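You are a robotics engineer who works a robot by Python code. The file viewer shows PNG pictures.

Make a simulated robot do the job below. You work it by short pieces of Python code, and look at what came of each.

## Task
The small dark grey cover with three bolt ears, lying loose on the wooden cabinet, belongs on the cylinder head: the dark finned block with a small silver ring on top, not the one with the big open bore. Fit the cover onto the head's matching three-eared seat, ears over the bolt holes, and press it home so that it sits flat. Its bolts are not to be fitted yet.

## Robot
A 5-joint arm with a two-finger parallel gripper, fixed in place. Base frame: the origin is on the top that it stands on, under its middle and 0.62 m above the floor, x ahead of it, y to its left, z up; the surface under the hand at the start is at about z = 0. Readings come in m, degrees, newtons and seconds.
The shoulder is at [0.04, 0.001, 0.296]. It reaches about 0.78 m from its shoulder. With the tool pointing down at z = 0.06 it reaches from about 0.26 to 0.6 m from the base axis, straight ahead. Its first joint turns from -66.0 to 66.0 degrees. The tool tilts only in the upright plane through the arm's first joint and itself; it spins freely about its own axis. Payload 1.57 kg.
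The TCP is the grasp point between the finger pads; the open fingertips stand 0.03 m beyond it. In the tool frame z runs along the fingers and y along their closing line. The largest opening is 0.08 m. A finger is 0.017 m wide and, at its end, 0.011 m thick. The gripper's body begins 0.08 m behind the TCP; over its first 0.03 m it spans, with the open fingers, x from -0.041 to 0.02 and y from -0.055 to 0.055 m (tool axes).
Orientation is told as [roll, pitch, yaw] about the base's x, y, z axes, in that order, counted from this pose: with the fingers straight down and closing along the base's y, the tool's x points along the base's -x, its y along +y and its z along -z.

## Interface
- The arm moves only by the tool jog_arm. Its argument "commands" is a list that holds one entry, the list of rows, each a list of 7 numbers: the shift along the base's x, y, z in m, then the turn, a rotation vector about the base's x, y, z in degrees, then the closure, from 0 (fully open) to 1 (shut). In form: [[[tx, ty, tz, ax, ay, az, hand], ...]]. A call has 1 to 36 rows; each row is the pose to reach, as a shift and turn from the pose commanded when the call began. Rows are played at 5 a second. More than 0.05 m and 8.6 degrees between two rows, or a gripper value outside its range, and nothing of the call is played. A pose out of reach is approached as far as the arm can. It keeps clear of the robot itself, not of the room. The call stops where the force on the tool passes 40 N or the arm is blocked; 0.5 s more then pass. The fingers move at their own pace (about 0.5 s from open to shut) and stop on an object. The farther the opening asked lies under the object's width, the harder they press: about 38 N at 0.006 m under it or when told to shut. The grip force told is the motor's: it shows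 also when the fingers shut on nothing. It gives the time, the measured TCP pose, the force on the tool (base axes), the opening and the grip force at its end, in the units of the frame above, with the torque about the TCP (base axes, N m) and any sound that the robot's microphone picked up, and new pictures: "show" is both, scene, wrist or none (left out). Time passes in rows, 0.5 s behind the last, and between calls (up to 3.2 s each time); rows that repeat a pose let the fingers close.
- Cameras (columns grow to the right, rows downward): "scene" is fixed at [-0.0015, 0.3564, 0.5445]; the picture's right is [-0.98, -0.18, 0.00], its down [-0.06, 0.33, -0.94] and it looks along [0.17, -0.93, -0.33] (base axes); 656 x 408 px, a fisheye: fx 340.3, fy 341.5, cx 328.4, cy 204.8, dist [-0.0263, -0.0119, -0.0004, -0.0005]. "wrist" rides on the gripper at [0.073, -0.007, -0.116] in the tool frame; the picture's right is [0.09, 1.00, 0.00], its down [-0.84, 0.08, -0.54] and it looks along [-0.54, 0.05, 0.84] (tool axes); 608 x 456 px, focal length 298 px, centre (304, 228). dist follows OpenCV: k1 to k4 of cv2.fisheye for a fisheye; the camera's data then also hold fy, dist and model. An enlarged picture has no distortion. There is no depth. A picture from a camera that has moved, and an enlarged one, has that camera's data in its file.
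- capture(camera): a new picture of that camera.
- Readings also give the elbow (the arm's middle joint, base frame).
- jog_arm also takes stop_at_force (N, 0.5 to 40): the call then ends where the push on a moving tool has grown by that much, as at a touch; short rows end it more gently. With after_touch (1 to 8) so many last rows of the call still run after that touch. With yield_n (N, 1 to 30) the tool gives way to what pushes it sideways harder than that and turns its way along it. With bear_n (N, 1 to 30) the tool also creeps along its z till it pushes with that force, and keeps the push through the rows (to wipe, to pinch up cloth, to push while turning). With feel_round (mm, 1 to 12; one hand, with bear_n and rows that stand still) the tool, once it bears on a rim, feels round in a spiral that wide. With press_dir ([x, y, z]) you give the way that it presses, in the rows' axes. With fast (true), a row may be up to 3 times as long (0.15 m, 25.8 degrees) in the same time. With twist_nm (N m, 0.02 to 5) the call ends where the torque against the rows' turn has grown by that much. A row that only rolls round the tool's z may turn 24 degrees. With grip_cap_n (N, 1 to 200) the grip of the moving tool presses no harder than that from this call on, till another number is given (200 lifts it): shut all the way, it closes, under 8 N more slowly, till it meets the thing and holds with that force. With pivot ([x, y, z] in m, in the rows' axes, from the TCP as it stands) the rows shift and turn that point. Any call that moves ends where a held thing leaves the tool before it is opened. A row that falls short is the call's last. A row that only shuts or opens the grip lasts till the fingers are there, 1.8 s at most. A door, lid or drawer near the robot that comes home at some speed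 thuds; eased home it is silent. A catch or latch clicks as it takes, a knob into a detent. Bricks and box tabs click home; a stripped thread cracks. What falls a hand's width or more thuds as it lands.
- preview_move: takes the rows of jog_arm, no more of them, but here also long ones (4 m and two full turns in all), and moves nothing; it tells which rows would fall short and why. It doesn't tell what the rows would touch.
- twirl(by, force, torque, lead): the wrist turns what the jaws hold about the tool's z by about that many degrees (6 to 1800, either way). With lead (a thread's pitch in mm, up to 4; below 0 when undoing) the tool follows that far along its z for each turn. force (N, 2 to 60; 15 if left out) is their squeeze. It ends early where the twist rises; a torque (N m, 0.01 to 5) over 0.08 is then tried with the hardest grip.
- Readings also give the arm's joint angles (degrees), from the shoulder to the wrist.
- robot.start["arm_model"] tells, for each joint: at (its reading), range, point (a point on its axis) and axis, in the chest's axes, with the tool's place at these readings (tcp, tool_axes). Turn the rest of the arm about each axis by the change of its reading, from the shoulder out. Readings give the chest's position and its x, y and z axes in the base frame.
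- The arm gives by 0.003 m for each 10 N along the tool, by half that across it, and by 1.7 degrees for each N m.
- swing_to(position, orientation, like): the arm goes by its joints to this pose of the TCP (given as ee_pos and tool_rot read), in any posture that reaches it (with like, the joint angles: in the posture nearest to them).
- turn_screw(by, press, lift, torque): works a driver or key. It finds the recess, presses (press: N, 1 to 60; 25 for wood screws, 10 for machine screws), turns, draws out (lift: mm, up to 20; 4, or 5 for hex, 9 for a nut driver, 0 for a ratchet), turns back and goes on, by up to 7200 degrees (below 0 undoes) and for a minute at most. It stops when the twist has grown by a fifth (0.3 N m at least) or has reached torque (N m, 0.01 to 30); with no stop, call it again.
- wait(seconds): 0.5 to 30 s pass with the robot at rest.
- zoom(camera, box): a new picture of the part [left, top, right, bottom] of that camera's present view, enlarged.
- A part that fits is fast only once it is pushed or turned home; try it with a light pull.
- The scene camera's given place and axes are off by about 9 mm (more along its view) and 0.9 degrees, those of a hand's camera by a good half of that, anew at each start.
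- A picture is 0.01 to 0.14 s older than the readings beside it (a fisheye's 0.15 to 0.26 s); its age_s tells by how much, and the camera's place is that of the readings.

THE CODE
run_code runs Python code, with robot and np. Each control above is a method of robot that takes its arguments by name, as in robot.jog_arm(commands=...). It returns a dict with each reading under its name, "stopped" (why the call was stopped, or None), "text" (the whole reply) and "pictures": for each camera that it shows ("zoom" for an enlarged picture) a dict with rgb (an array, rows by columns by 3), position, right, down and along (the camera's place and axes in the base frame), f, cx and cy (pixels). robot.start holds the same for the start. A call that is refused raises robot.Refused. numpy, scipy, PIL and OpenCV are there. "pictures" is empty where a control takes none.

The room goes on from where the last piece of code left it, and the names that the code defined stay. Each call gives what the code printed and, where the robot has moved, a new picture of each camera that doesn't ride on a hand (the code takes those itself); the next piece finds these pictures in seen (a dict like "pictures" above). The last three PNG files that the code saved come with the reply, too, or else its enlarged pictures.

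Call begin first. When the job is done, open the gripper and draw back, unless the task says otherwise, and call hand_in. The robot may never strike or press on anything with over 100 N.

Request:
begin()

```text
The code runs in /workdir/runs/start0.
time: 0.0
ee_pos: [0.3332, 0.0112, 0.2967]
tool_rot: [0.0, 0.1, 0.1]
contact_force: [-0.1, 0.4, 0.4]
ft_torque: [-0.02, 0.03, 0.01]
width: 0.0799
finger_force: 0.2
joint angles: [-2.0, -7.0, 0.0, 109.6, 0.0, 77.3, 2.0]
elbow: [0.0349, 0.0026, 0.5547]
chest position: [-0.0007, 0.0002, 0.2963]
chest axes: [[1.0, 0.0, 0.0], [0.0, 1.0, 0.0], [0.0, 0.0, 1.0]]
at 0 s; pictures: scene
```

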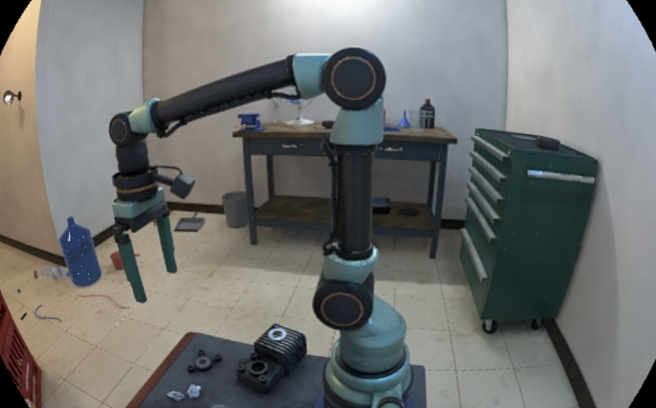

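```python
from PIL import Image
import cv2
print(robot.start.keys())
print(robot.start["arm_model"])
r=robot.capture(camera="wrist")
p=r["pictures"]["wrist"]
print({k:v for k,v in p.items() if k!='rgb'})
Image.fromarray(p["rgb"]).resize((1216,912),Image.LANCZOS).save("w.png")
z=robot.zoom(camera="scene",box=[150,300,350,408])
print({k:v for k,v in z["pictures"]["zoom"].items() if k!='rgb'})
Image.fromarray(z["pictures"]["zoom"]["rgb"]).save("z.png")
```

```text
dict_keys(['stopped', 'text', 'time', 'ee_pos', 'tool_rot', 'contact_force', 'ft_torque', 'width', 'finger_force', 'joint angles', 'elbow', 'chest position', 'chest axes', 'pictures', 'arm_model'])
{'at': [-1.98, -6.95, 0.0, 109.64, -0.01, 77.31, 1.97], 'range': [[-64.0, 64.0], [-84.0, 118.0], [0.0, 0.0], [2.0, 147.0], [0.0, 0.0], [-107.0, 124.0], [-172.0, 172.0]], 'point': [[0.0, 0.0, -0.106], [0.04, 0.0014, 0.0], [0.0306, 0.0011, 0.0767], [0.0325, 0.0011, 0.2586], [0.1321, 0.0046, 0.2606], [0.3326, 0.0115, 0.2155], [0.3326, 0.0115, 0.1555]], 'axis': [[0.0, 0.0, -1.0], [-0.0345, 0.9994, 0.0], [0.0, 0.0, 0.0], [-0.0345, 0.9994, 0.0], [0.0, 0.0, 0.0], [-0.0345, 0.9994, 0.0], [0.0, 0.0, -1.0]], 'slides': [False, False, False, False, False, False, False], 'tcp': [0.3326, 0.0115, 0.0005], 'tool_axes': [[-1.0, -0.0002, 0.0], [-0.0002, 1.0, 0.0], [0.0, 0.0, -1.0]]}
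{'position': array([0.2601, 0.0042, 0.4119]), 'right': array([-0.0915,  0.9958, -0.001 ]), 'down': array([0.8371, 0.0774, 0.5415]), 'along': array([ 0.5393,  0.0487, -0.8407]), 'f': 298.5, 'cx': 304.0, 'cy': 228.0, 'age_s': 0.037}
{'position': array([-0.0015,  0.3564,  0.5445]), 'right': array([-0.9845, -0.1756,  0.    ]), 'down': array([-0.0584,  0.327 , -0.9432]), 'along': array([ 0.1657, -0.9285, -0.3322]), 'f': 852.2, 'cx': 593.4, 'cy': -131.3, 'age_s': 0.19}
at 0 s; pictures: w.png, z.png
```

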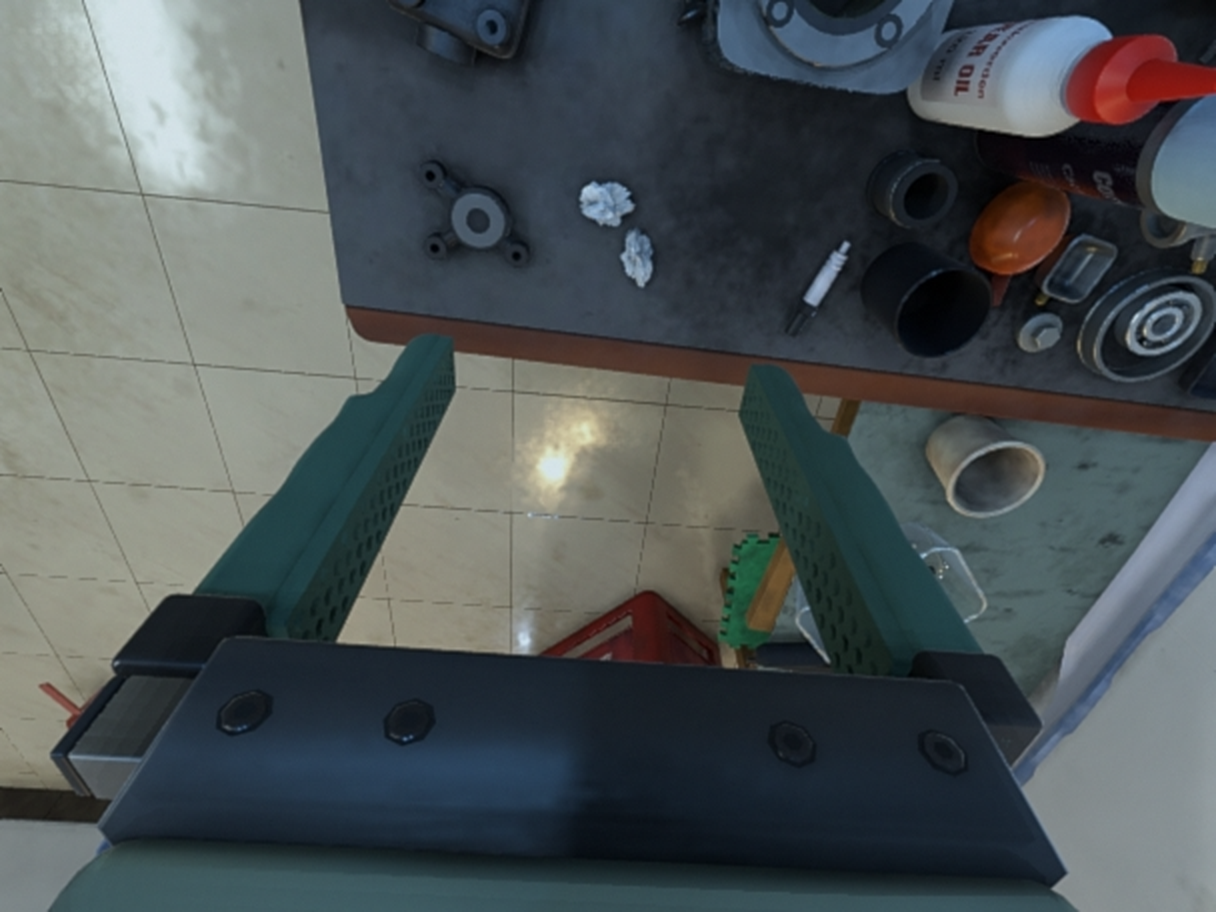

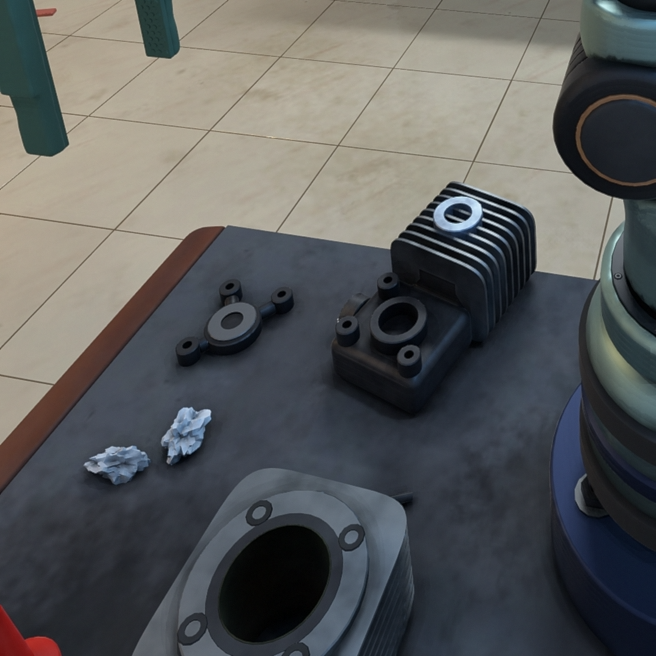

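```python
def ray(p,u,v):
    d=p["along"]+p["right"]*(u-p["cx"])/p["f"]+p["down"]*(v-p["cy"])/p["f"]
    return np.array(p["position"]),d/np.linalg.norm(d)
def onz(p,u,v,z):
    o,d=ray(p,u,v); return o+d*(z-o[2])/d[2]
def proj(p,X):
    d=np.array(X)-p["position"]; w=d@p["along"]
    return np.array([p["cx"]+p["f"]*(d@p["right"])/w,p["cy"]+p["f"]*(d@p["down"])/w])
def tri(obs):
    A=np.zeros((3,3));b=np.zeros(3)
    for p,u,v in obs:
        o,d=ray(p,u,v);M=np.eye(3)-np.outer(d,d);A+=M;b+=M@o
    X=np.linalg.solve(A,b)
    return X,[np.round(proj(p,X)-[u,v],1) for p,u,v in obs]
def save(p,n,s=1,g=1.0):
    im=p["rgb"]
    if g!=1: im=(255*(im/255.)**g).astype(np.uint8)
    im=Image.fromarray(im)
    if s!=1: im=im.resize((int(im.width*s),int(im.height*s)),Image.LANCZOS)
    im.save(n)
zs=z["pictures"]["zoom"]
print(tri([(zs,232,320),(p,239,110)]))
print(tri([(zs,409,355),(p,245,13)]))
print(onz(zs,398,318,0.04),onz(zs,458,213,0.07))
z1=robot.zoom(camera="scene",box=[175,340,235,385])["pictures"]["zoom"]; save(z1,"z1.png",1.5,0.6)
z2=robot.zoom(camera="scene",box=[228,320,312,400])["pictures"]["zoom"]; save(z2,"z2.png",1.5,0.6)
z3=robot.zoom(camera="wrist",box=[190,60,290,160])["pictures"]["zoom"]; save(z3,"z3.png",1.5,0.6)
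```

```text
(array([ 0.3437097 , -0.06885023,  0.02491149]), [array([-0.4,  0.1]), array([-0.1, -0.2])])
(array([ 0.22985275, -0.07495852, -0.00344706]), [array([-24.3,  10.9]), array([ -9.6, -17.6])])
[ 0.21784949 -0.07898093  0.04      ] [ 0.19709445 -0.15483691  0.07      ]
at 0 s; pictures: z1.png, z2.png, z3.png
```

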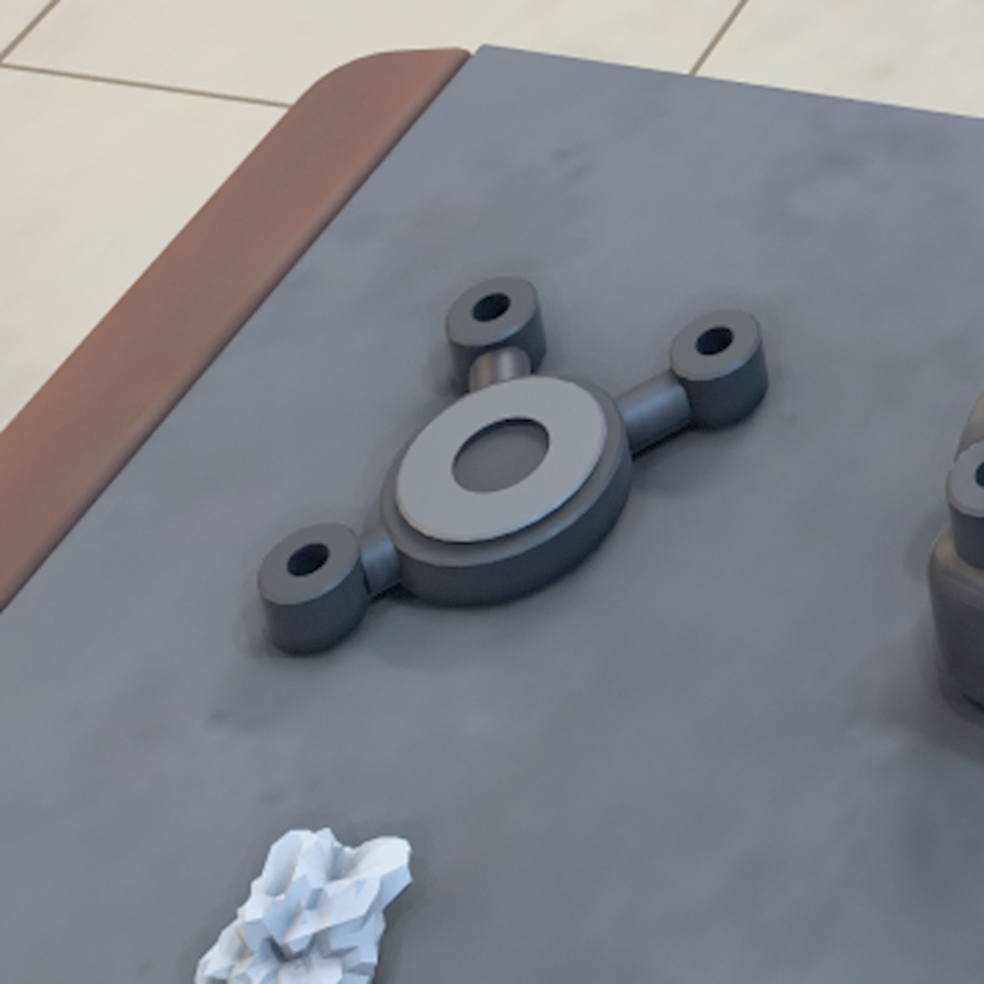

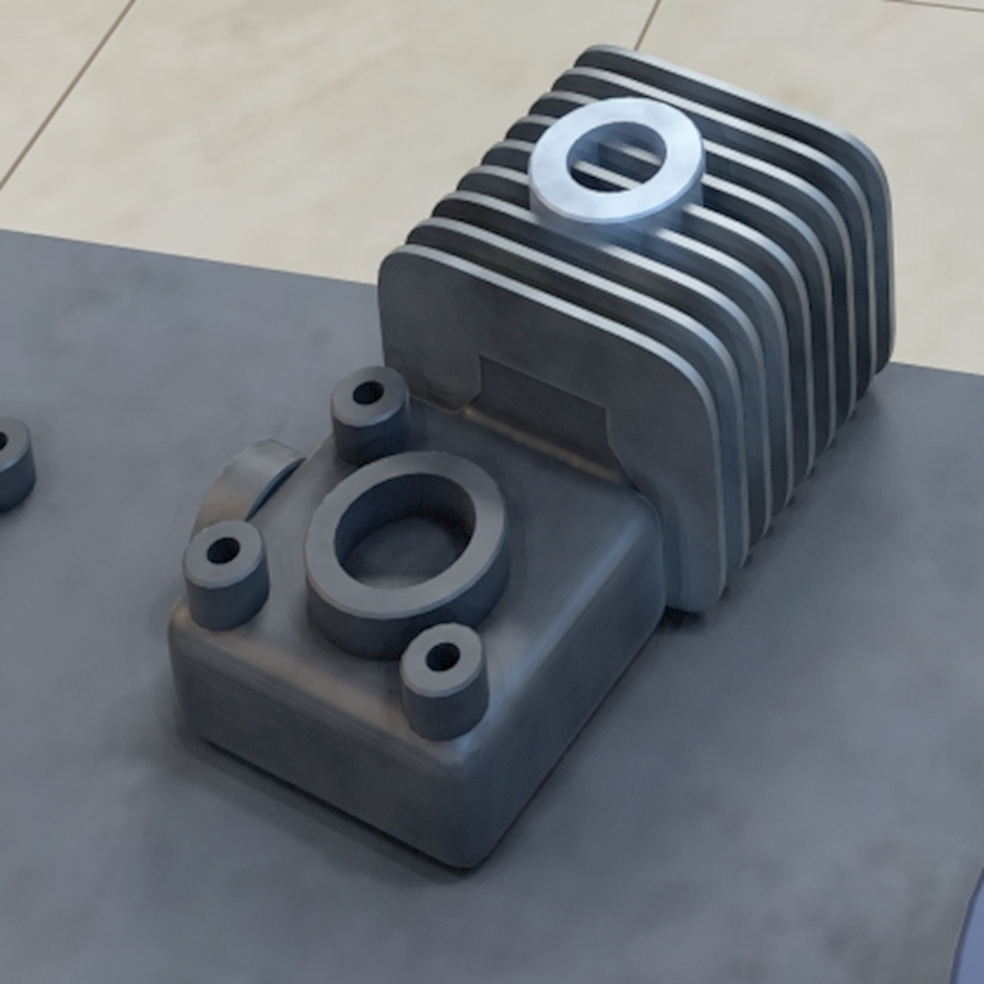

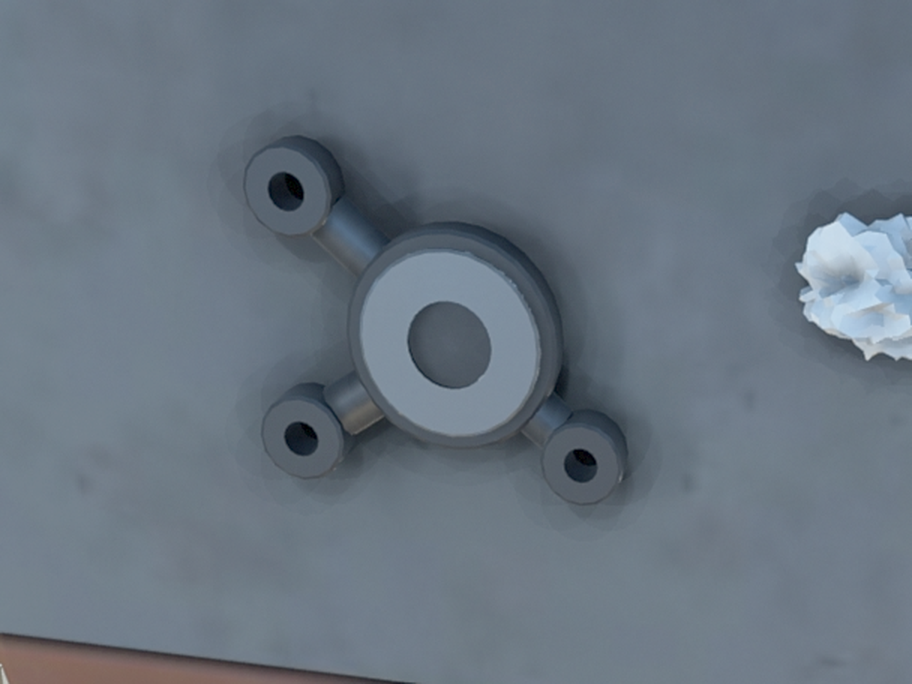

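```python
from scipy.spatial.transform import Rotation as Rot
R0=np.diag([-1.,1,-1])
def Rof(rpy): return Rot.from_euler('xyz',rpy,degrees=True).as_matrix()@R0
last=robot.wait(seconds=0.5)
print(last["text"])
def prev(pos,R,h=0):
    d=np.array(pos)-np.array(last["ee_pos"]); rv=Rot.from_matrix(R@Rof(last["tool_rot"]).T).as_rotvec(degrees=True)
    try: return robot.preview_move(commands=[[[*map(float,d),*map(float,rv),h]]])["text"]
    except robot.Refused as e: return "REF "+str(e)
for pos in ([0.22,-0.08,0.06],[0.22,-0.08,0.08],[0.22,-0.08,0.12],[0.24,-0.08,0.07],[0.25,-0.08,0.16],[0.345,-0.07,0.035]):
    print(pos,prev(pos,Rof([0,0,-20])))
```

```text
time: 0.5
ee_pos: [0.3332, 0.0112, 0.2966]
tool_rot: [0.0, 0.1, 0.1]
contact_force: [-0.8, 0.8, 0.3]
mean force: [0.36, -0.04, 0.24]
ft_torque: [-0.01, -0.02, -0.01]
width: 0.0799
finger_force: 0.0
joint angles: [-2.0, -6.9, 0.0, 109.6, 0.0, 77.3, 2.0]
elbow: [0.0347, 0.0029, 0.5524]
chest position: [-0.0007, 0.0002, 0.2963]
chest axes: [[1.0, 0.0, 0.0], [0.0, 1.0, 0.0], [0.0, 0.0, 1.0]]
[0.22, -0.08, 0.06] would fall short: row 1 (row 1: joint 3 at its end (1 is at the shoulder); short by 0.053 m and 3.0 degrees; no clear posture reaches the last pose from here; it does with the tool turned by [5.0, 14.0, 0.0] degrees about the base axes)
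[0.22, -0.08, 0.08] would fall short: row 1 (row 1: joint 3 at its end (1 is at the shoulder); short by 0.044 m and 3.0 degrees; no clear posture reaches the last pose from here; it does with the tool turned by [5.0, 14.0, 0.0] degrees about the base axes)
[0.22, -0.08, 0.12] would fall short: row 1 (row 1: joint 3 at its end (1 is at the shoulder); short by 0.024 m and 2.0 degrees; no clear posture reaches the last pose from here; it does with the tool turned by [5.0, 14.0, 0.0] degrees about the base axes)
[0.24, -0.08, 0.07] every row is in reach
[0.25, -0.08, 0.16] every row is in reach
[0.345, -0.07, 0.035] every row is in reach
at 1 s; pictures: scene
```

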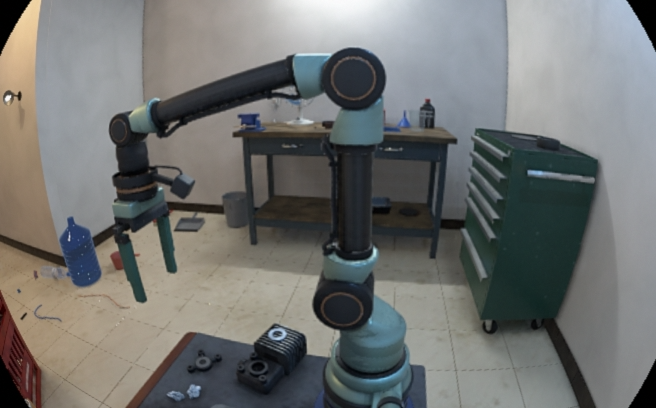

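```python
BX=np.array([-0.0007,0.0002])
def Rz(a): return Rot.from_euler('z',a,degrees=True).as_matrix()
def Ry(a): return Rot.from_euler('y',a,degrees=True).as_matrix()
def azof(pos): return np.degrees(np.arctan2(pos[1]-BX[1],pos[0]-BX[0]))
def Rpose(pos,lean,yaw):
    az=azof(pos); return Rz(az)@Ry(lean)@Rz(yaw-az)@R0
cur=dict(pos=np.array(last["ee_pos"]),lean=0.0,yaw=0.1,h=0.0)
def short(r):
    print({k:r.get(k) for k in ("time","ee_pos","tool_rot","contact_force","mean force","ft_torque","width","finger_force","joint angles","stopped")})
def mkrows(pos,lean,yaw,h,step,astep,hold):
    p0=cur["pos"];Rs=Rpose(p0,cur["lean"],cur["yaw"])
    n=int(max(1,np.ceil(np.linalg.norm(pos-p0)/step),np.ceil((abs(lean-cur["lean"])+abs(yaw-cur["yaw"]))/astep)))
    rows=[]
    for i in range(1,n+1):
        t=i/n;q=p0+(pos-p0)*t
        R=Rpose(q,cur["lean"]+(lean-cur["lean"])*t,cur["yaw"]+(yaw-cur["yaw"])*t)
        rows.append([*map(float,q-p0),*map(float,Rot.from_matrix(R@Rs.T).as_rotvec(degrees=True)),float(h)])
    return rows+[rows[-1]]*hold
def go(pos=None,lean=None,yaw=None,h=None,step=0.02,astep=6,hold=1,quiet=False,**kw):
    global last
    pos=cur["pos"].copy() if pos is None else np.array(pos,float)
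    lean=cur["lean"] if lean is None else lean; yaw=cur["yaw"] if yaw is None else yaw; h=cur["h"] if h is None else h
    rows=mkrows(pos,lean,yaw,h,step,astep,hold)
    assert len(rows)<=36,len(rows)
    t=robot.preview_move(commands=[rows])["text"]
    if "every row is in reach" not in t: raise Exception(t)
    last=robot.jog_arm(commands=[rows],**kw)
    cur.update(pos=pos,lean=lean,yaw=yaw,h=h)
    if last["stopped"]:
        print("STOP",last["text"]); cur["pos"]=np.array(last["ee_pos"])
    elif not quiet: short(last)
    return last
def wcap(): 
    p=robot.capture(camera="wrist")["pictures"]["wrist"]; return p
def wzoom(X,half=40,p=None):
    p=p or wcap(); u,v=proj(p,X)
    box=[int(max(0,u-half)),int(max(0,v-half)),int(min(608,u+half)),int(min(456,v+half))]
    return robot.zoom(camera="wrist",box=box)["pictures"]["zoom"]
go([0.28,-0.09,0.19],15,-18)
pA=wcap(); save(pA,"w.png",2,0.7)
sA=wzoom([0.22,-0.08,0.04],55,pA); save(sA,"z1.png",1.5,0.6)
cA=wzoom([0.345,-0.07,0.015],55,pA); save(cA,"z2.png",1.5,0.6)
print(sA["rgb"].shape)
```

```text
{'time': 2.8, 'ee_pos': [0.2794, -0.0896, 0.1895], 'tool_rot': [-0.1, 15.2, -18.0], 'contact_force': [0.0, -0.1, 1.1], 'mean force': None, 'ft_torque': [-0.02, 0.02, 0.01], 'width': 0.0799, 'finger_force': 0.1, 'joint angles': [17.7, 5.3, 0.0, 119.5, 0.0, 70.3, 0.3], 'stopped': None}
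(456, 608, 3)
at 3 s; pictures: scene, w.png, z1.png, z2.png
```

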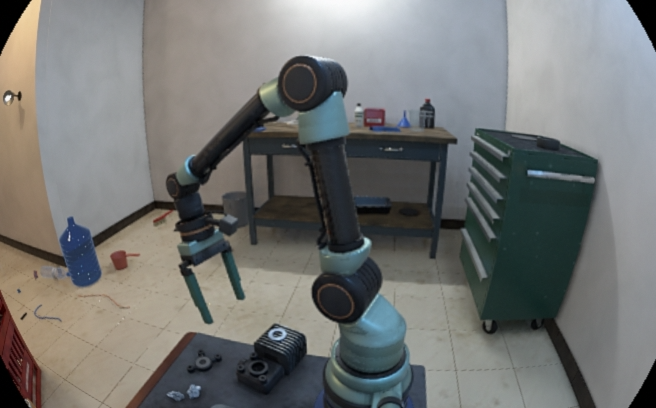

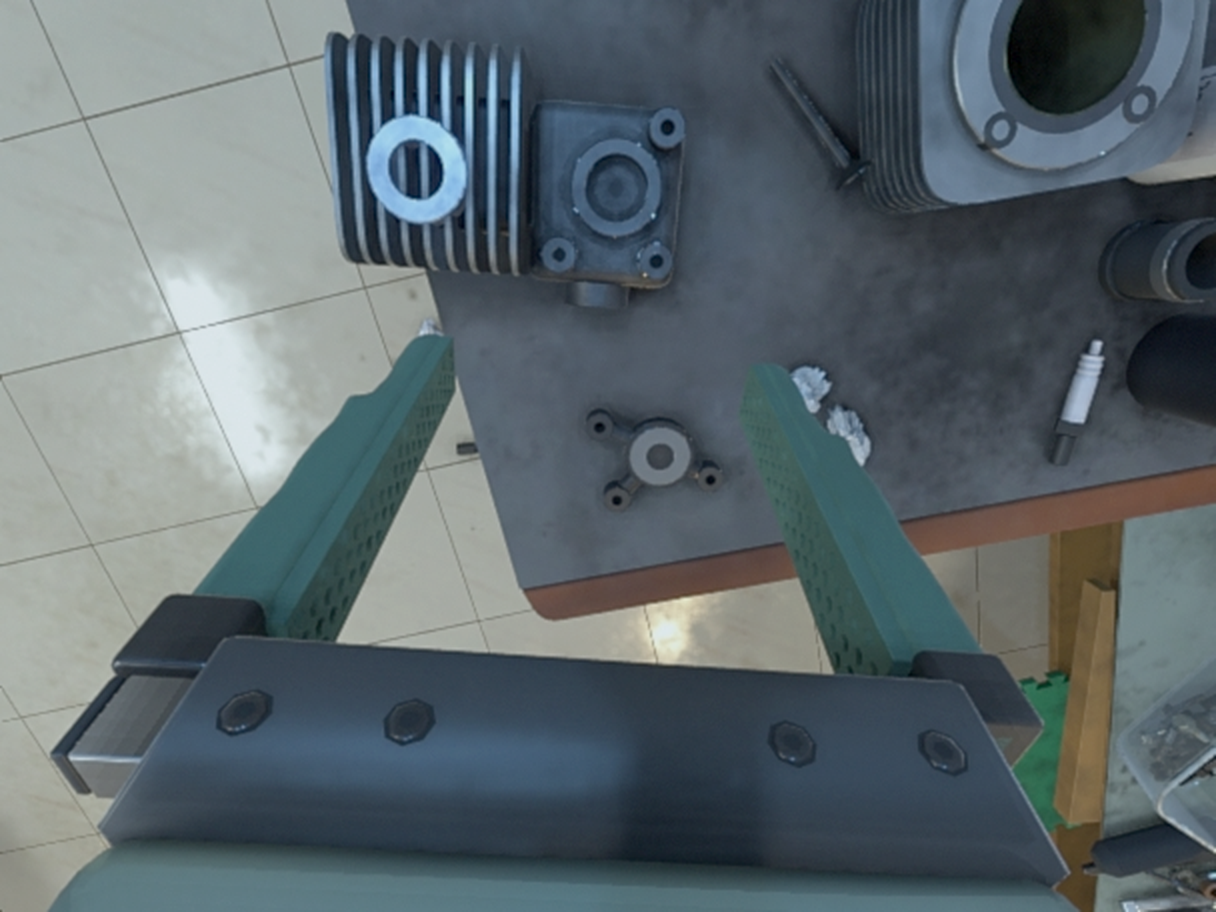

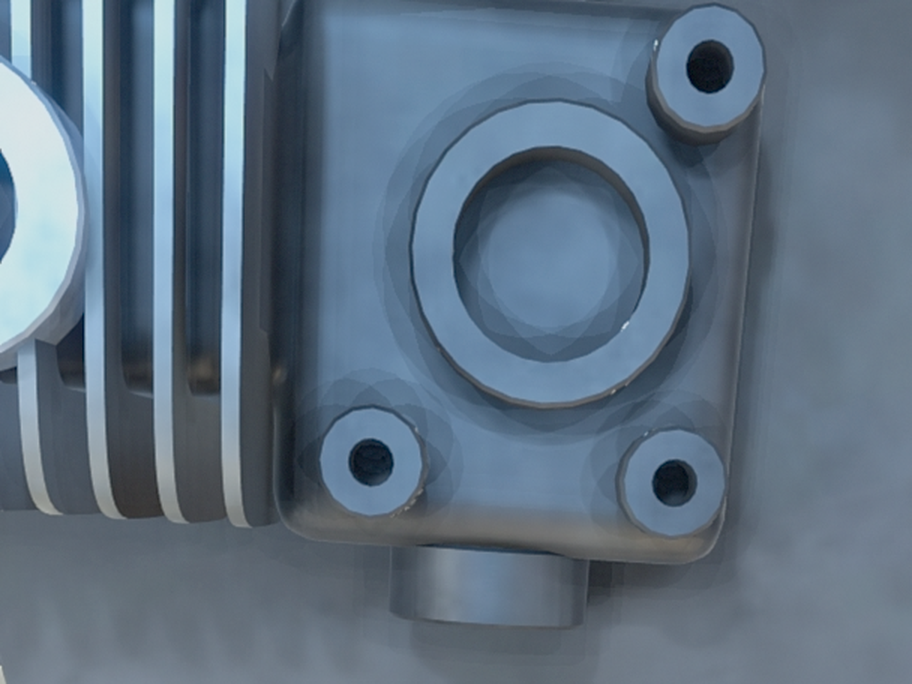

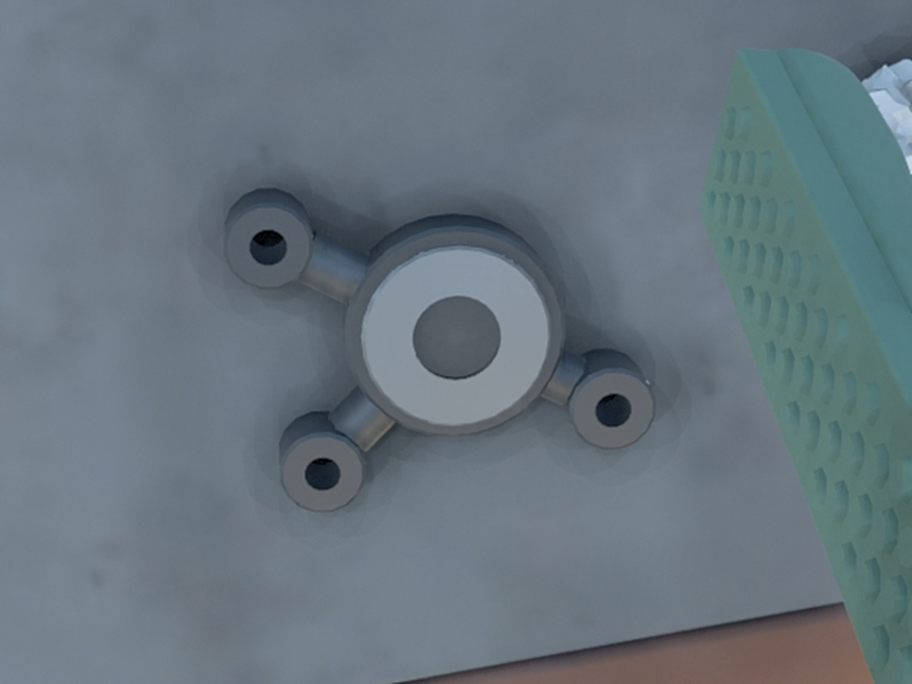

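```python
def wzoom(X,half=45,p=None):
    p=p or wcap(); u,v=proj(p,X)
    hw=half*4/3
    u=np.clip(u,hw,608-hw);v=np.clip(v,half,456-half)
    box=[int(u-hw),int(v-half),int(u+hw),int(v+half)]
    return robot.zoom(camera="wrist",box=box)["pictures"]["zoom"]
S=1.5
seat0=[onz(sA,u/S,v/S,0.045) for u,v in ((710,67),(674,483),(371,462),(551,254))]
cov0=[onz(cA,u/S,v/S,0.015) for u,v in ((268,247),(322,474),(613,410),(456,337))]
print(np.round(seat0,4),np.round(cov0,4))
views=[]
def grab(tag,targets,half=55):
    r=robot.wait(seconds=0.5)
    p=wcap()
    d=dict(tag=tag,p=p,ee=np.array(r["ee_pos"]),rot=np.array(r["tool_rot"]),q=r["joint angles"])
    for k,X in targets.items():
        d[k]=wzoom(X,half,p)
    views.append(d); return d
T=dict(s=np.mean(seat0,0),c=np.mean(cov0,0))
grab("A",T)
for tag,pos,lean,yaw in (("B",[0.28,-0.085,0.14],25,-17),("C",[0.28,-0.07,0.17],8,35),("D",[0.27,-0.08,0.17],0,100),("E",[0.28,-0.085,0.17],0,145)):
    go(pos,lean,yaw,quiet=True); grab(tag,T)
def sheet(ims,n,cols=2,g=0.65,s=1):
    ims=[(255*(i/255.)**g).astype(np.uint8) for i in ims]
    while len(ims)%cols: ims.append(ims[0]*0)
    im=Image.fromarray(np.vstack([np.hstack(ims[i:i+cols]) for i in range(0,len(ims),cols)]))
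    if s!=1: im=im.resize((int(im.width*s),int(im.height*s)),Image.LANCZOS)
    im.save(n)
sheet([v["p"]["rgb"] for v in views[1:]],"a.png")
sheet([v["s"]["rgb"] for v in views[1:]],"b.png")
sheet([v["c"]["rgb"] for v in views[1:]],"c.png")
```

```text
[[ 0.1942 -0.0399  0.045 ]
 [ 0.2445 -0.055   0.045 ]
 [ 0.2322 -0.096   0.045 ]
 [ 0.2117 -0.0654  0.045 ]] [[ 0.3202 -0.0979  0.015 ]
 [ 0.3629 -0.0981  0.015 ]
 [ 0.363  -0.0457  0.015 ]
 [ 0.3434 -0.0699  0.015 ]]
at 14 s; pictures: scene, a.png, b.png, c.png
```

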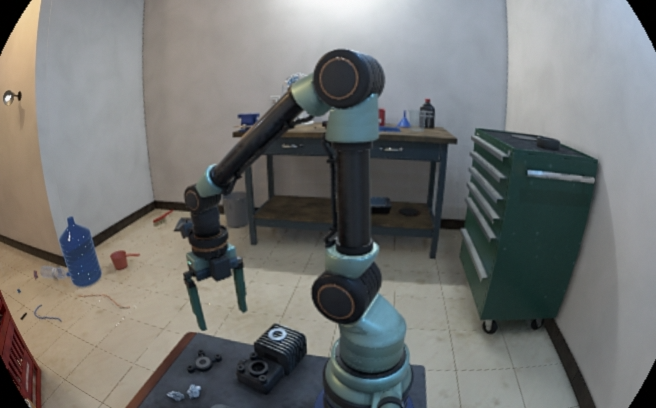

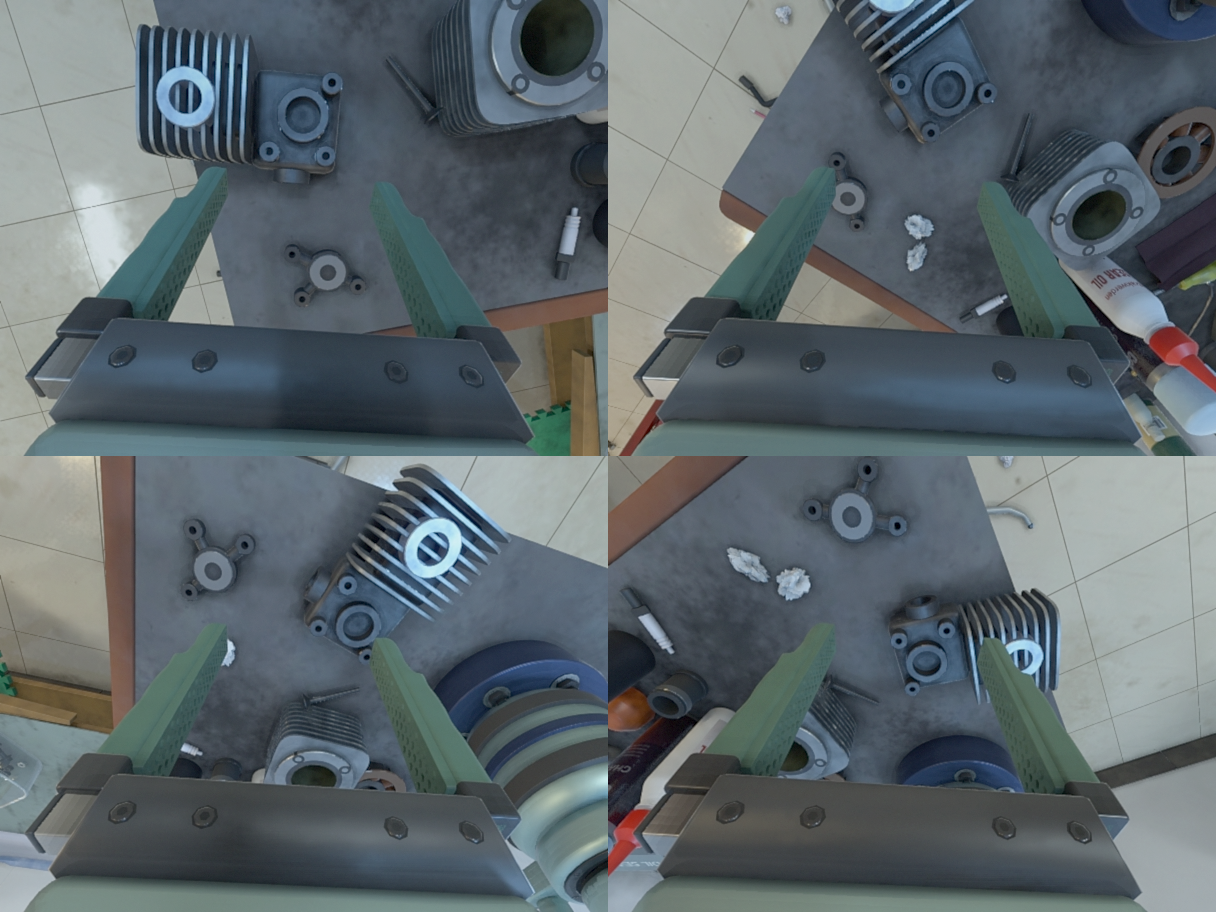

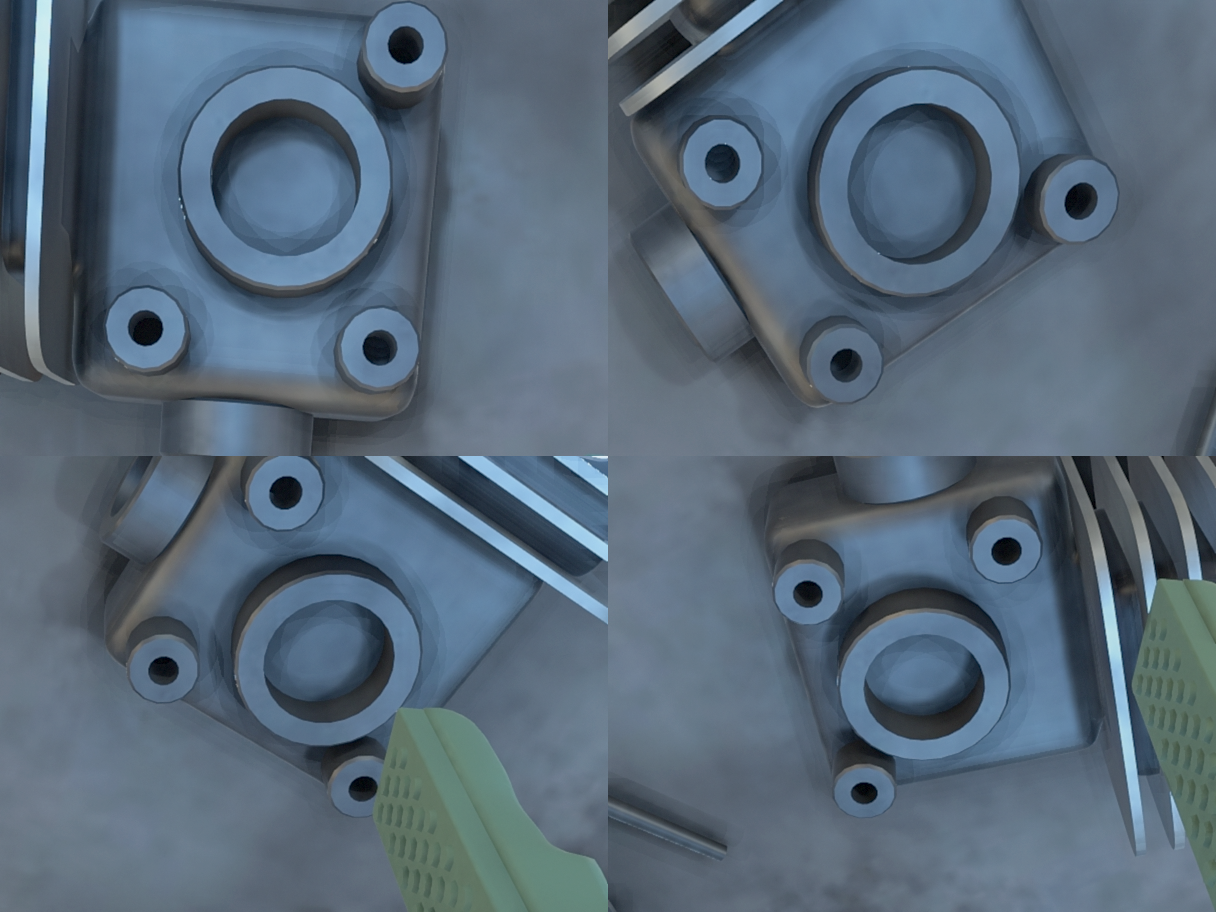

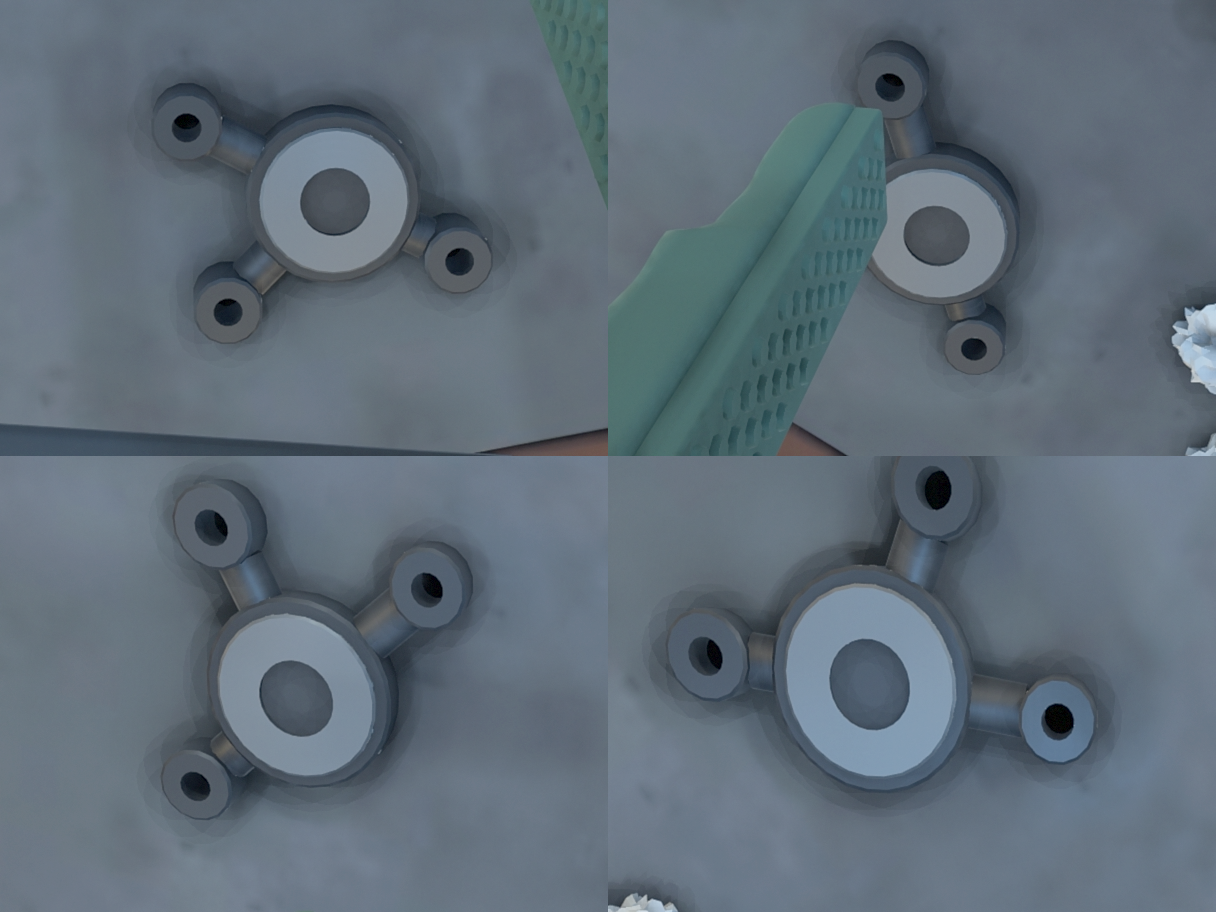

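```python
go([0.28,-0.085,0.17],0,30,quiet=True)
for tag,pos,lean,yaw in (("F",[0.28,-0.085,0.17],0,-80),("G",[0.28,-0.085,0.17],0,-150)):
    go(pos,lean,yaw,quiet=True); grab(tag,T)
sheet([views[0]["s"]["rgb"],views[0]["c"]["rgb"],views[5]["s"]["rgb"],views[5]["c"]["rgb"],views[6]["s"]["rgb"],views[6]["c"]["rgb"]],"a.png")
for v in views: print(v["tag"],v["ee"],v["rot"],v["p"]["position"],v["s"]["position"],v["s"]["f"],v["s"]["cx"],v["s"]["cy"])
```

```text
A [ 0.2795 -0.0893  0.1896] [ -0.1  15.1 -18. ] [ 0.2396 -0.0821  0.3203] [ 0.2396 -0.0821  0.3203] 1234.4 273.0 740.9
B [ 0.2792 -0.0842  0.1397] [ -0.1  25.  -17. ] [ 0.2612 -0.0851  0.2744] [ 0.2612 -0.0851  0.2744] 1234.4 289.5 645.7
C [ 0.2801 -0.0707  0.169 ] [ 6.2  5.4 35.2] [ 0.2402 -0.1213  0.2905] [ 0.2402 -0.1213  0.2905] 1237.2 158.9 758.6
D [ 0.2697 -0.0798  0.1696] [ 0.   0.  99.8] [ 0.2885 -0.1516  0.2857] [ 0.2885 -0.1516  0.2857] 1234.4 103.4 443.1
E [ 0.2799 -0.0841  0.1701] [ 0.000e+00 -1.000e-01  1.449e+02] [ 0.3434 -0.1212  0.2869] [ 0.3434 -0.1212  0.2869] 1237.2 254.3 315.1
F [ 0.2797 -0.0843  0.1696] [  0.   0. -80.] [ 0.2602 -0.0149  0.285 ] [ 0.2602 -0.0149  0.285 ] 1234.4 591.5 782.2
G [ 0.2799 -0.0844  0.1703] [   0.     0.  -150.1] [ 0.3398 -0.0426  0.2863] [ 0.3398 -0.0426  0.2863] 1234.4 546.0 414.1
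at 27 s; pictures: scene, a.png
```

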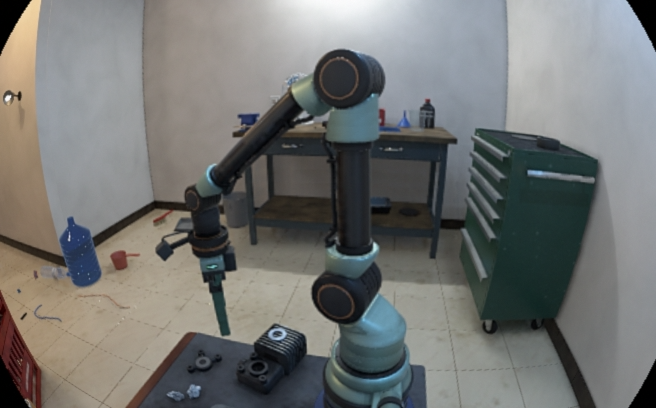

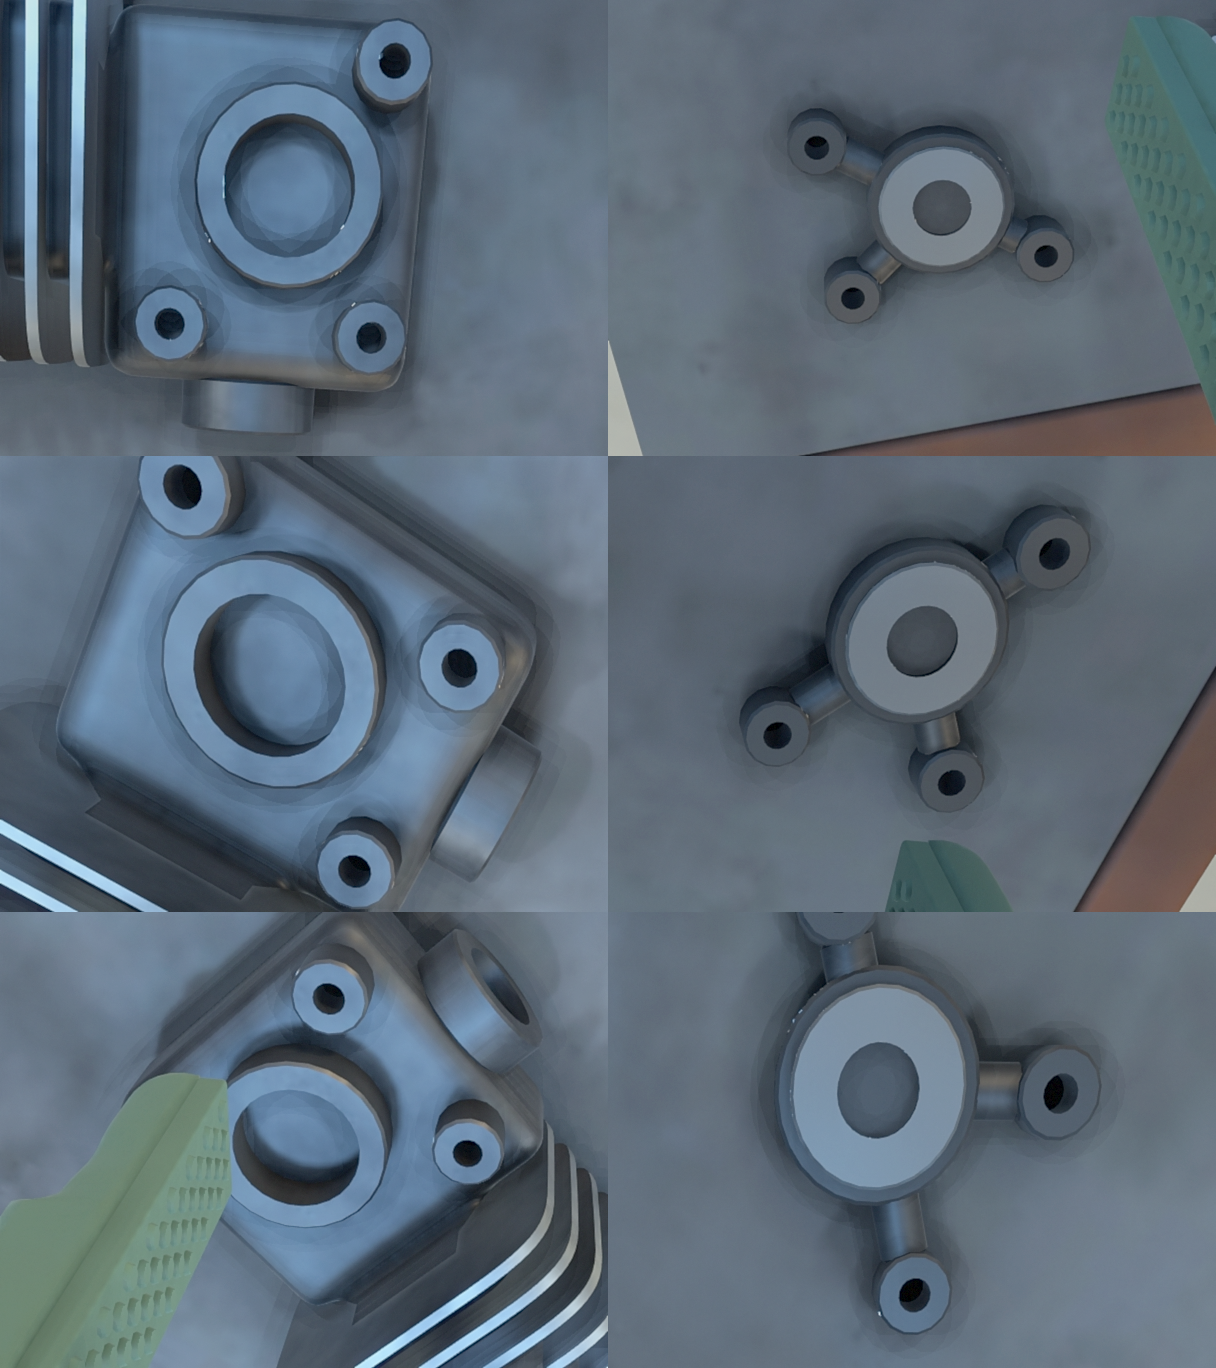

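```python
from scipy.optimize import least_squares
from scipy.ndimage import map_coordinates, gaussian_filter
man={
"A":dict(s0=(394,61),s1=(371,338),s2=(169,323),s3=(289,184),c0=(208,147),c1=(245,298),c2=(437,256),c3=(334,207)),
"B":dict(s0=(405,45),s1=(379,348),s2=(146,328),s3=(286,176),c0=(186,128),c1=(228,312),c2=(459,261),c3=(335,201)),
"C":dict(s0=(472,201),s1=(237,365),s2=(114,162),s3=(311,181),c0=(282,87),c2=(366,349),c3=(329,235)),
"D":dict(s0=(362,332),s1=(163,214),s2=(286,36),s3=(329,204),c0=(427,133),c1=(211,71),c2=(195,330),c3=(296,242)),
"E":dict(s0=(256,336),s1=(199,138),s2=(398,95),s3=(316,227),c0=(449,263),c1=(327,33),c2=(99,199),c3=(262,228)),
"F":dict(s0=(182,31),s1=(459,211),s2=(354,415),s3=(270,214),c0=(169,279),c1=(344,326),c2=(445,97),c3=(314,184)),
"G":dict(s1=(329,86),s2=(467,241),c0=(303,382),c1=(452,181),c3=(270,177)),
}
def circfit(p,uv,z,r0,dr,sign=0,nrm=None,n=48,it=3):
    # fit a circle lying in plane z by image edges; returns image centre, radius, rms
    g=gaussian_filter(np.log(p["rgb"].astype(float).mean(2)+8),0.8)
    c=onz(p,uv[0],uv[1],z); r=r0
    th=np.linspace(0,2*np.pi,n,endpoint=False)
    for k in range(it):
        rs=np.linspace(r-dr,r+dr,41); pts=[];w=[]
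        for t in th:
            X=c+np.outer(rs,[np.cos(t),np.sin(t),0]); d=X-p["position"]; ww=d@p["along"]
            u=p["cx"]+p["f"]*(d@p["right"])/ww; v=p["cy"]+p["f"]*(d@p["down"])/ww
            if u.min()<1 or v.min()<1 or u.max()>g.shape[1]-2 or v.max()>g.shape[0]-2: continue
            pr=np.gradient(map_coordinates(g,[v-0.5,u-0.5],order=1))
            pr=np.abs(pr) if sign==0 else pr*sign
            i=np.argmax(pr); pts.append(X[i,:2]); w.append(pr[i])
        pts=np.array(pts)
        f=least_squares(lambda x:(np.linalg.norm(pts-x[:2],axis=1)-x[2])*1000,[c[0],c[1],r],loss='cauchy',f_scale=0.1)
        c=np.array([f.x[0],f.x[1],z]); r=f.x[2]; dr=max(dr*0.6,0.0005)
    return proj(p,c),r,np.median(np.abs(f.fun))
obs=[]
for vi,v in enumerate(views):
    for k,uv in man[v["tag"]].items():
        p=v[k[0]]; z=0.045 if k[0]=='s' else 0.02
        r0,sg={'s3':(0.0135,0),'c3':(0.0073,1)}.get(k,(0.003,1))
        u2,r,e=circfit(p,uv,z,r0,0.001,sg)
        print(v["tag"],k,np.round(u2-uv,1),round(r*1000,2),round(e,2),end=" | ")
        obs.append((vi,k,u2 if np.linalg.norm(u2-uv)<3.5 else np.array(uv,float)))
    print()
names=sorted({o[1] for o in obs})
def corr(p,Rt,x):
    q=dict(p); dR=Rt@Rot.from_rotvec(x[3:6]).as_matrix()@Rt.T
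    q["position"]=p["position"]+Rt@x[:3]
    for k in("right","down","along"): q[k]=dR@p[k]
    return q
def resid(x):
    out=[]
    for vi,k,uv in obs:
        v=views[vi]; q=corr(v[k[0]],Rof(v["rot"]),x)
        i=names.index(k); out+=list(proj(q,x[6+3*i:9+3*i])-uv)
    return np.r_[out,x[:3]/0.004*1.5,x[3:6]/0.008*1.5]
x0=np.r_[np.zeros(6),np.ravel(cov0),np.ravel(seat0)]
f=least_squares(resid,x0,loss='soft_l1',f_scale=2,x_scale=0.001)
CAL=f.x[:6].copy()
print("cal",np.round(f.x[:3]*1000,2),np.round(np.degrees(f.x[3:6]),2),"rms",np.sqrt(np.mean(f.fun[:-6]**2)))
P={k:f.x[6+3*i:9+3*i] for i,k in enumerate(names)}
for k in names: print(k,np.round(P[k],4))
res=f.fun[:-6].reshape(-1,2)
for vi in range(len(views)): print(views[vi]["tag"],[ (o[1],np.round(r,1).tolist()) for o,r in zip(obs,res) if o[0]==vi])
```

```text
A s0 [ 1.1 -0.2] 3.11 0.03 | A s1 [ 0.5 -0.1] 3.13 0.03 | A s2 [0.5 0.9] 3.12 0.03 | A s3 [0.3 2.7] 13.48 0.03 | A c0 [0.8 0.8] 3.05 0.05 | A c1 [-0.   0.6] 3.01 0.05 | A c2 [1.2 0.4] 3.02 0.05 | A c3 [0.1 1.1] 7.5 0.03 | 
B s0 [0.9 0.1] 3.11 0.02 | B s1 [ 1.2 -0.3] 3.12 0.03 | B s2 [-0.5  0.1] 3.09 0.02 | B s3 [-0.1  2.3] 13.43 0.03 | B c0 [0.6 0.1] 3.05 0.03 | B c1 [0.2 0.6] 3.04 0.04 | B c2 [0.8 0.8] 3.04 0.03 | B c3 [0.3 1. ] 7.44 0.03 | 
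C s0 [1.2 0.3] 3.13 0.03 | C s1 [1.3 0.7] 3.15 0.03 | C s2 [0.5 1.8] 3.15 0.02 | C s3 [0.9 5.1] 13.48 0.05 | C c0 [0.1 0.6] 3.05 0.03 | C c2 [0.1 0.3] 3.02 0.04 | C c3 [-0.2  1.4] 7.45 0.04 | 
D s0 [1.2 1. ] 3.05 0.04 | D s1 [0.5 1.1] 3.09 0.04 | D s2 [-0.3  1. ] 3.09 0.03 | D s3 [-0.3  3.2] 13.43 0.04 | D c0 [-0.2  1.3] 3.06 0.03 | D c1 [0.1 1. ] 3.07 0.03 | D c2 [0.4 0.7] 3.04 0.03 | D c3 [0.3 1.2] 7.45 0.03 | 
E s0 [0.2 1.3] 3.04 0.05 | E s1 [0.8 0.5] 3.07 0.04 | E s2 [0.6 0.5] 3.07 0.03 | E s3 [0.1 5.6] 13.48 0.03 | E c0 [ 2.2 -0.1] 2.56 0.1 | E c1 [2.9 1.3] 2.41 0.12 | E c2 [-1.5  1.6] 3.11 0.03 | E c3 [-0.2  1.3] 7.53 0.02 | 
F s0 [0.3 0.3] 3.13 0.02 | F s1 [0.4 1.4] 3.1 0.03 | F s2 [0.5 0.5] 3.08 0.03 | F s3 [-0.  8.] 13.42 0.02 | F c0 [0.6 0.8] 3.01 0.03 | F c1 [-0.1  1. ] 3.02 0.04 | F c2 [1.7 1.1] 3.07 0.02 | F c3 [0.3 1.9] 7.44 0.03 | 
G s1 [-0.2  1.1] 3.08 0.03 | G s2 [0.6 0.7] 3.04 0.03 | G c0 [3.7 1.5] 3.04 0.03 | G c1 [0.9 0.9] 3.09 0.02 | G c3 [0.3 2.2] 7.5 0.02 | 
cal [ 0.78  3.82 -9.24] [ 0.2  -0.18  1.11] rms 2.261225011061097
c0 [ 0.3264 -0.1003  0.0102]
c1 [ 0.3707 -0.1012  0.011 ]
c2 [ 0.3715 -0.0468  0.0117]
c3 [ 0.351  -0.0714  0.0109]
s0 [ 0.1961 -0.0378  0.0454]
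s1 [ 0.2478 -0.054   0.0445]
s2 [ 0.2343 -0.0963  0.0444]
s3 [ 0.2131 -0.0641  0.0407]
A [('s0', [-3.0, -0.1]), ('s1', [-2.0, -0.4]), ('s2', [-2.5, -0.4]), ('s3', [-2.8, -2.7]), ('c0', [-1.5, -0.1]), ('c1', [-1.7, 0.0]), ('c2', [-1.7, 0.6]), ('c3', [-1.3, 0.3])]
B [('s0', [0.0, -0.9]), ('s1', [0.4, -0.0]), ('s2', [-0.0, -0.1]), ('s3', [-0.0, -0.3]), ('c0', [0.6, 0.3]), ('c1', [0.0, 0.4]), ('c2', [0.3, 1.9]), ('c3', [0.7, 1.1])]
C [('s0', [-0.9, 0.8]), ('s1', [-0.1, 0.4]), ('s2', [-0.0, 0.4]), ('s3', [-0.3, 1.8]), ('c0', [0.4, -1.3]), ('c2', [0.2, -1.2]), ('c3', [0.6, -1.1])]
D [('s0', [-3.2, 6.3]), ('s1', [-2.8, 6.1]), ('s2', [-2.9, 7.1]), ('s3', [-2.7, 1.6]), ('c0', [-1.5, 3.6]), ('c1', [-0.4, 4.4]), ('c2', [-0.8, 3.5]), ('c3', [-1.2, 4.0])]
E [('s0', [3.9, -1.8]), ('s1', [3.5, -1.9]), ('s2', [2.7, -1.8]), ('s3', [3.4, -1.4]), ('c0', [2.6, 0.1]), ('c1', [1.1, -2.3]), ('c2', [7.4, -0.3]), ('c3', [5.3, -1.2])]
F [('s0', [-0.6, -1.0]), ('s1', [0.1, -3.3]), ('s2', [-0.2, -2.7]), ('s3', [-0.1, -0.4]), ('c0', [1.1, -3.9]), ('c1', [0.6, -2.5]), ('c2', [0.5, -1.8]), ('c3', [1.0, -3.1])]
G [('s1', [1.0, 1.7]), ('s2', [0.9, 1.0]), ('c0', [4.3, 0.6]), ('c1', [-0.3, 1.3]), ('c3', [0.3, 1.2])]
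at 27 s; pictures: none, as the robot has not moved
```

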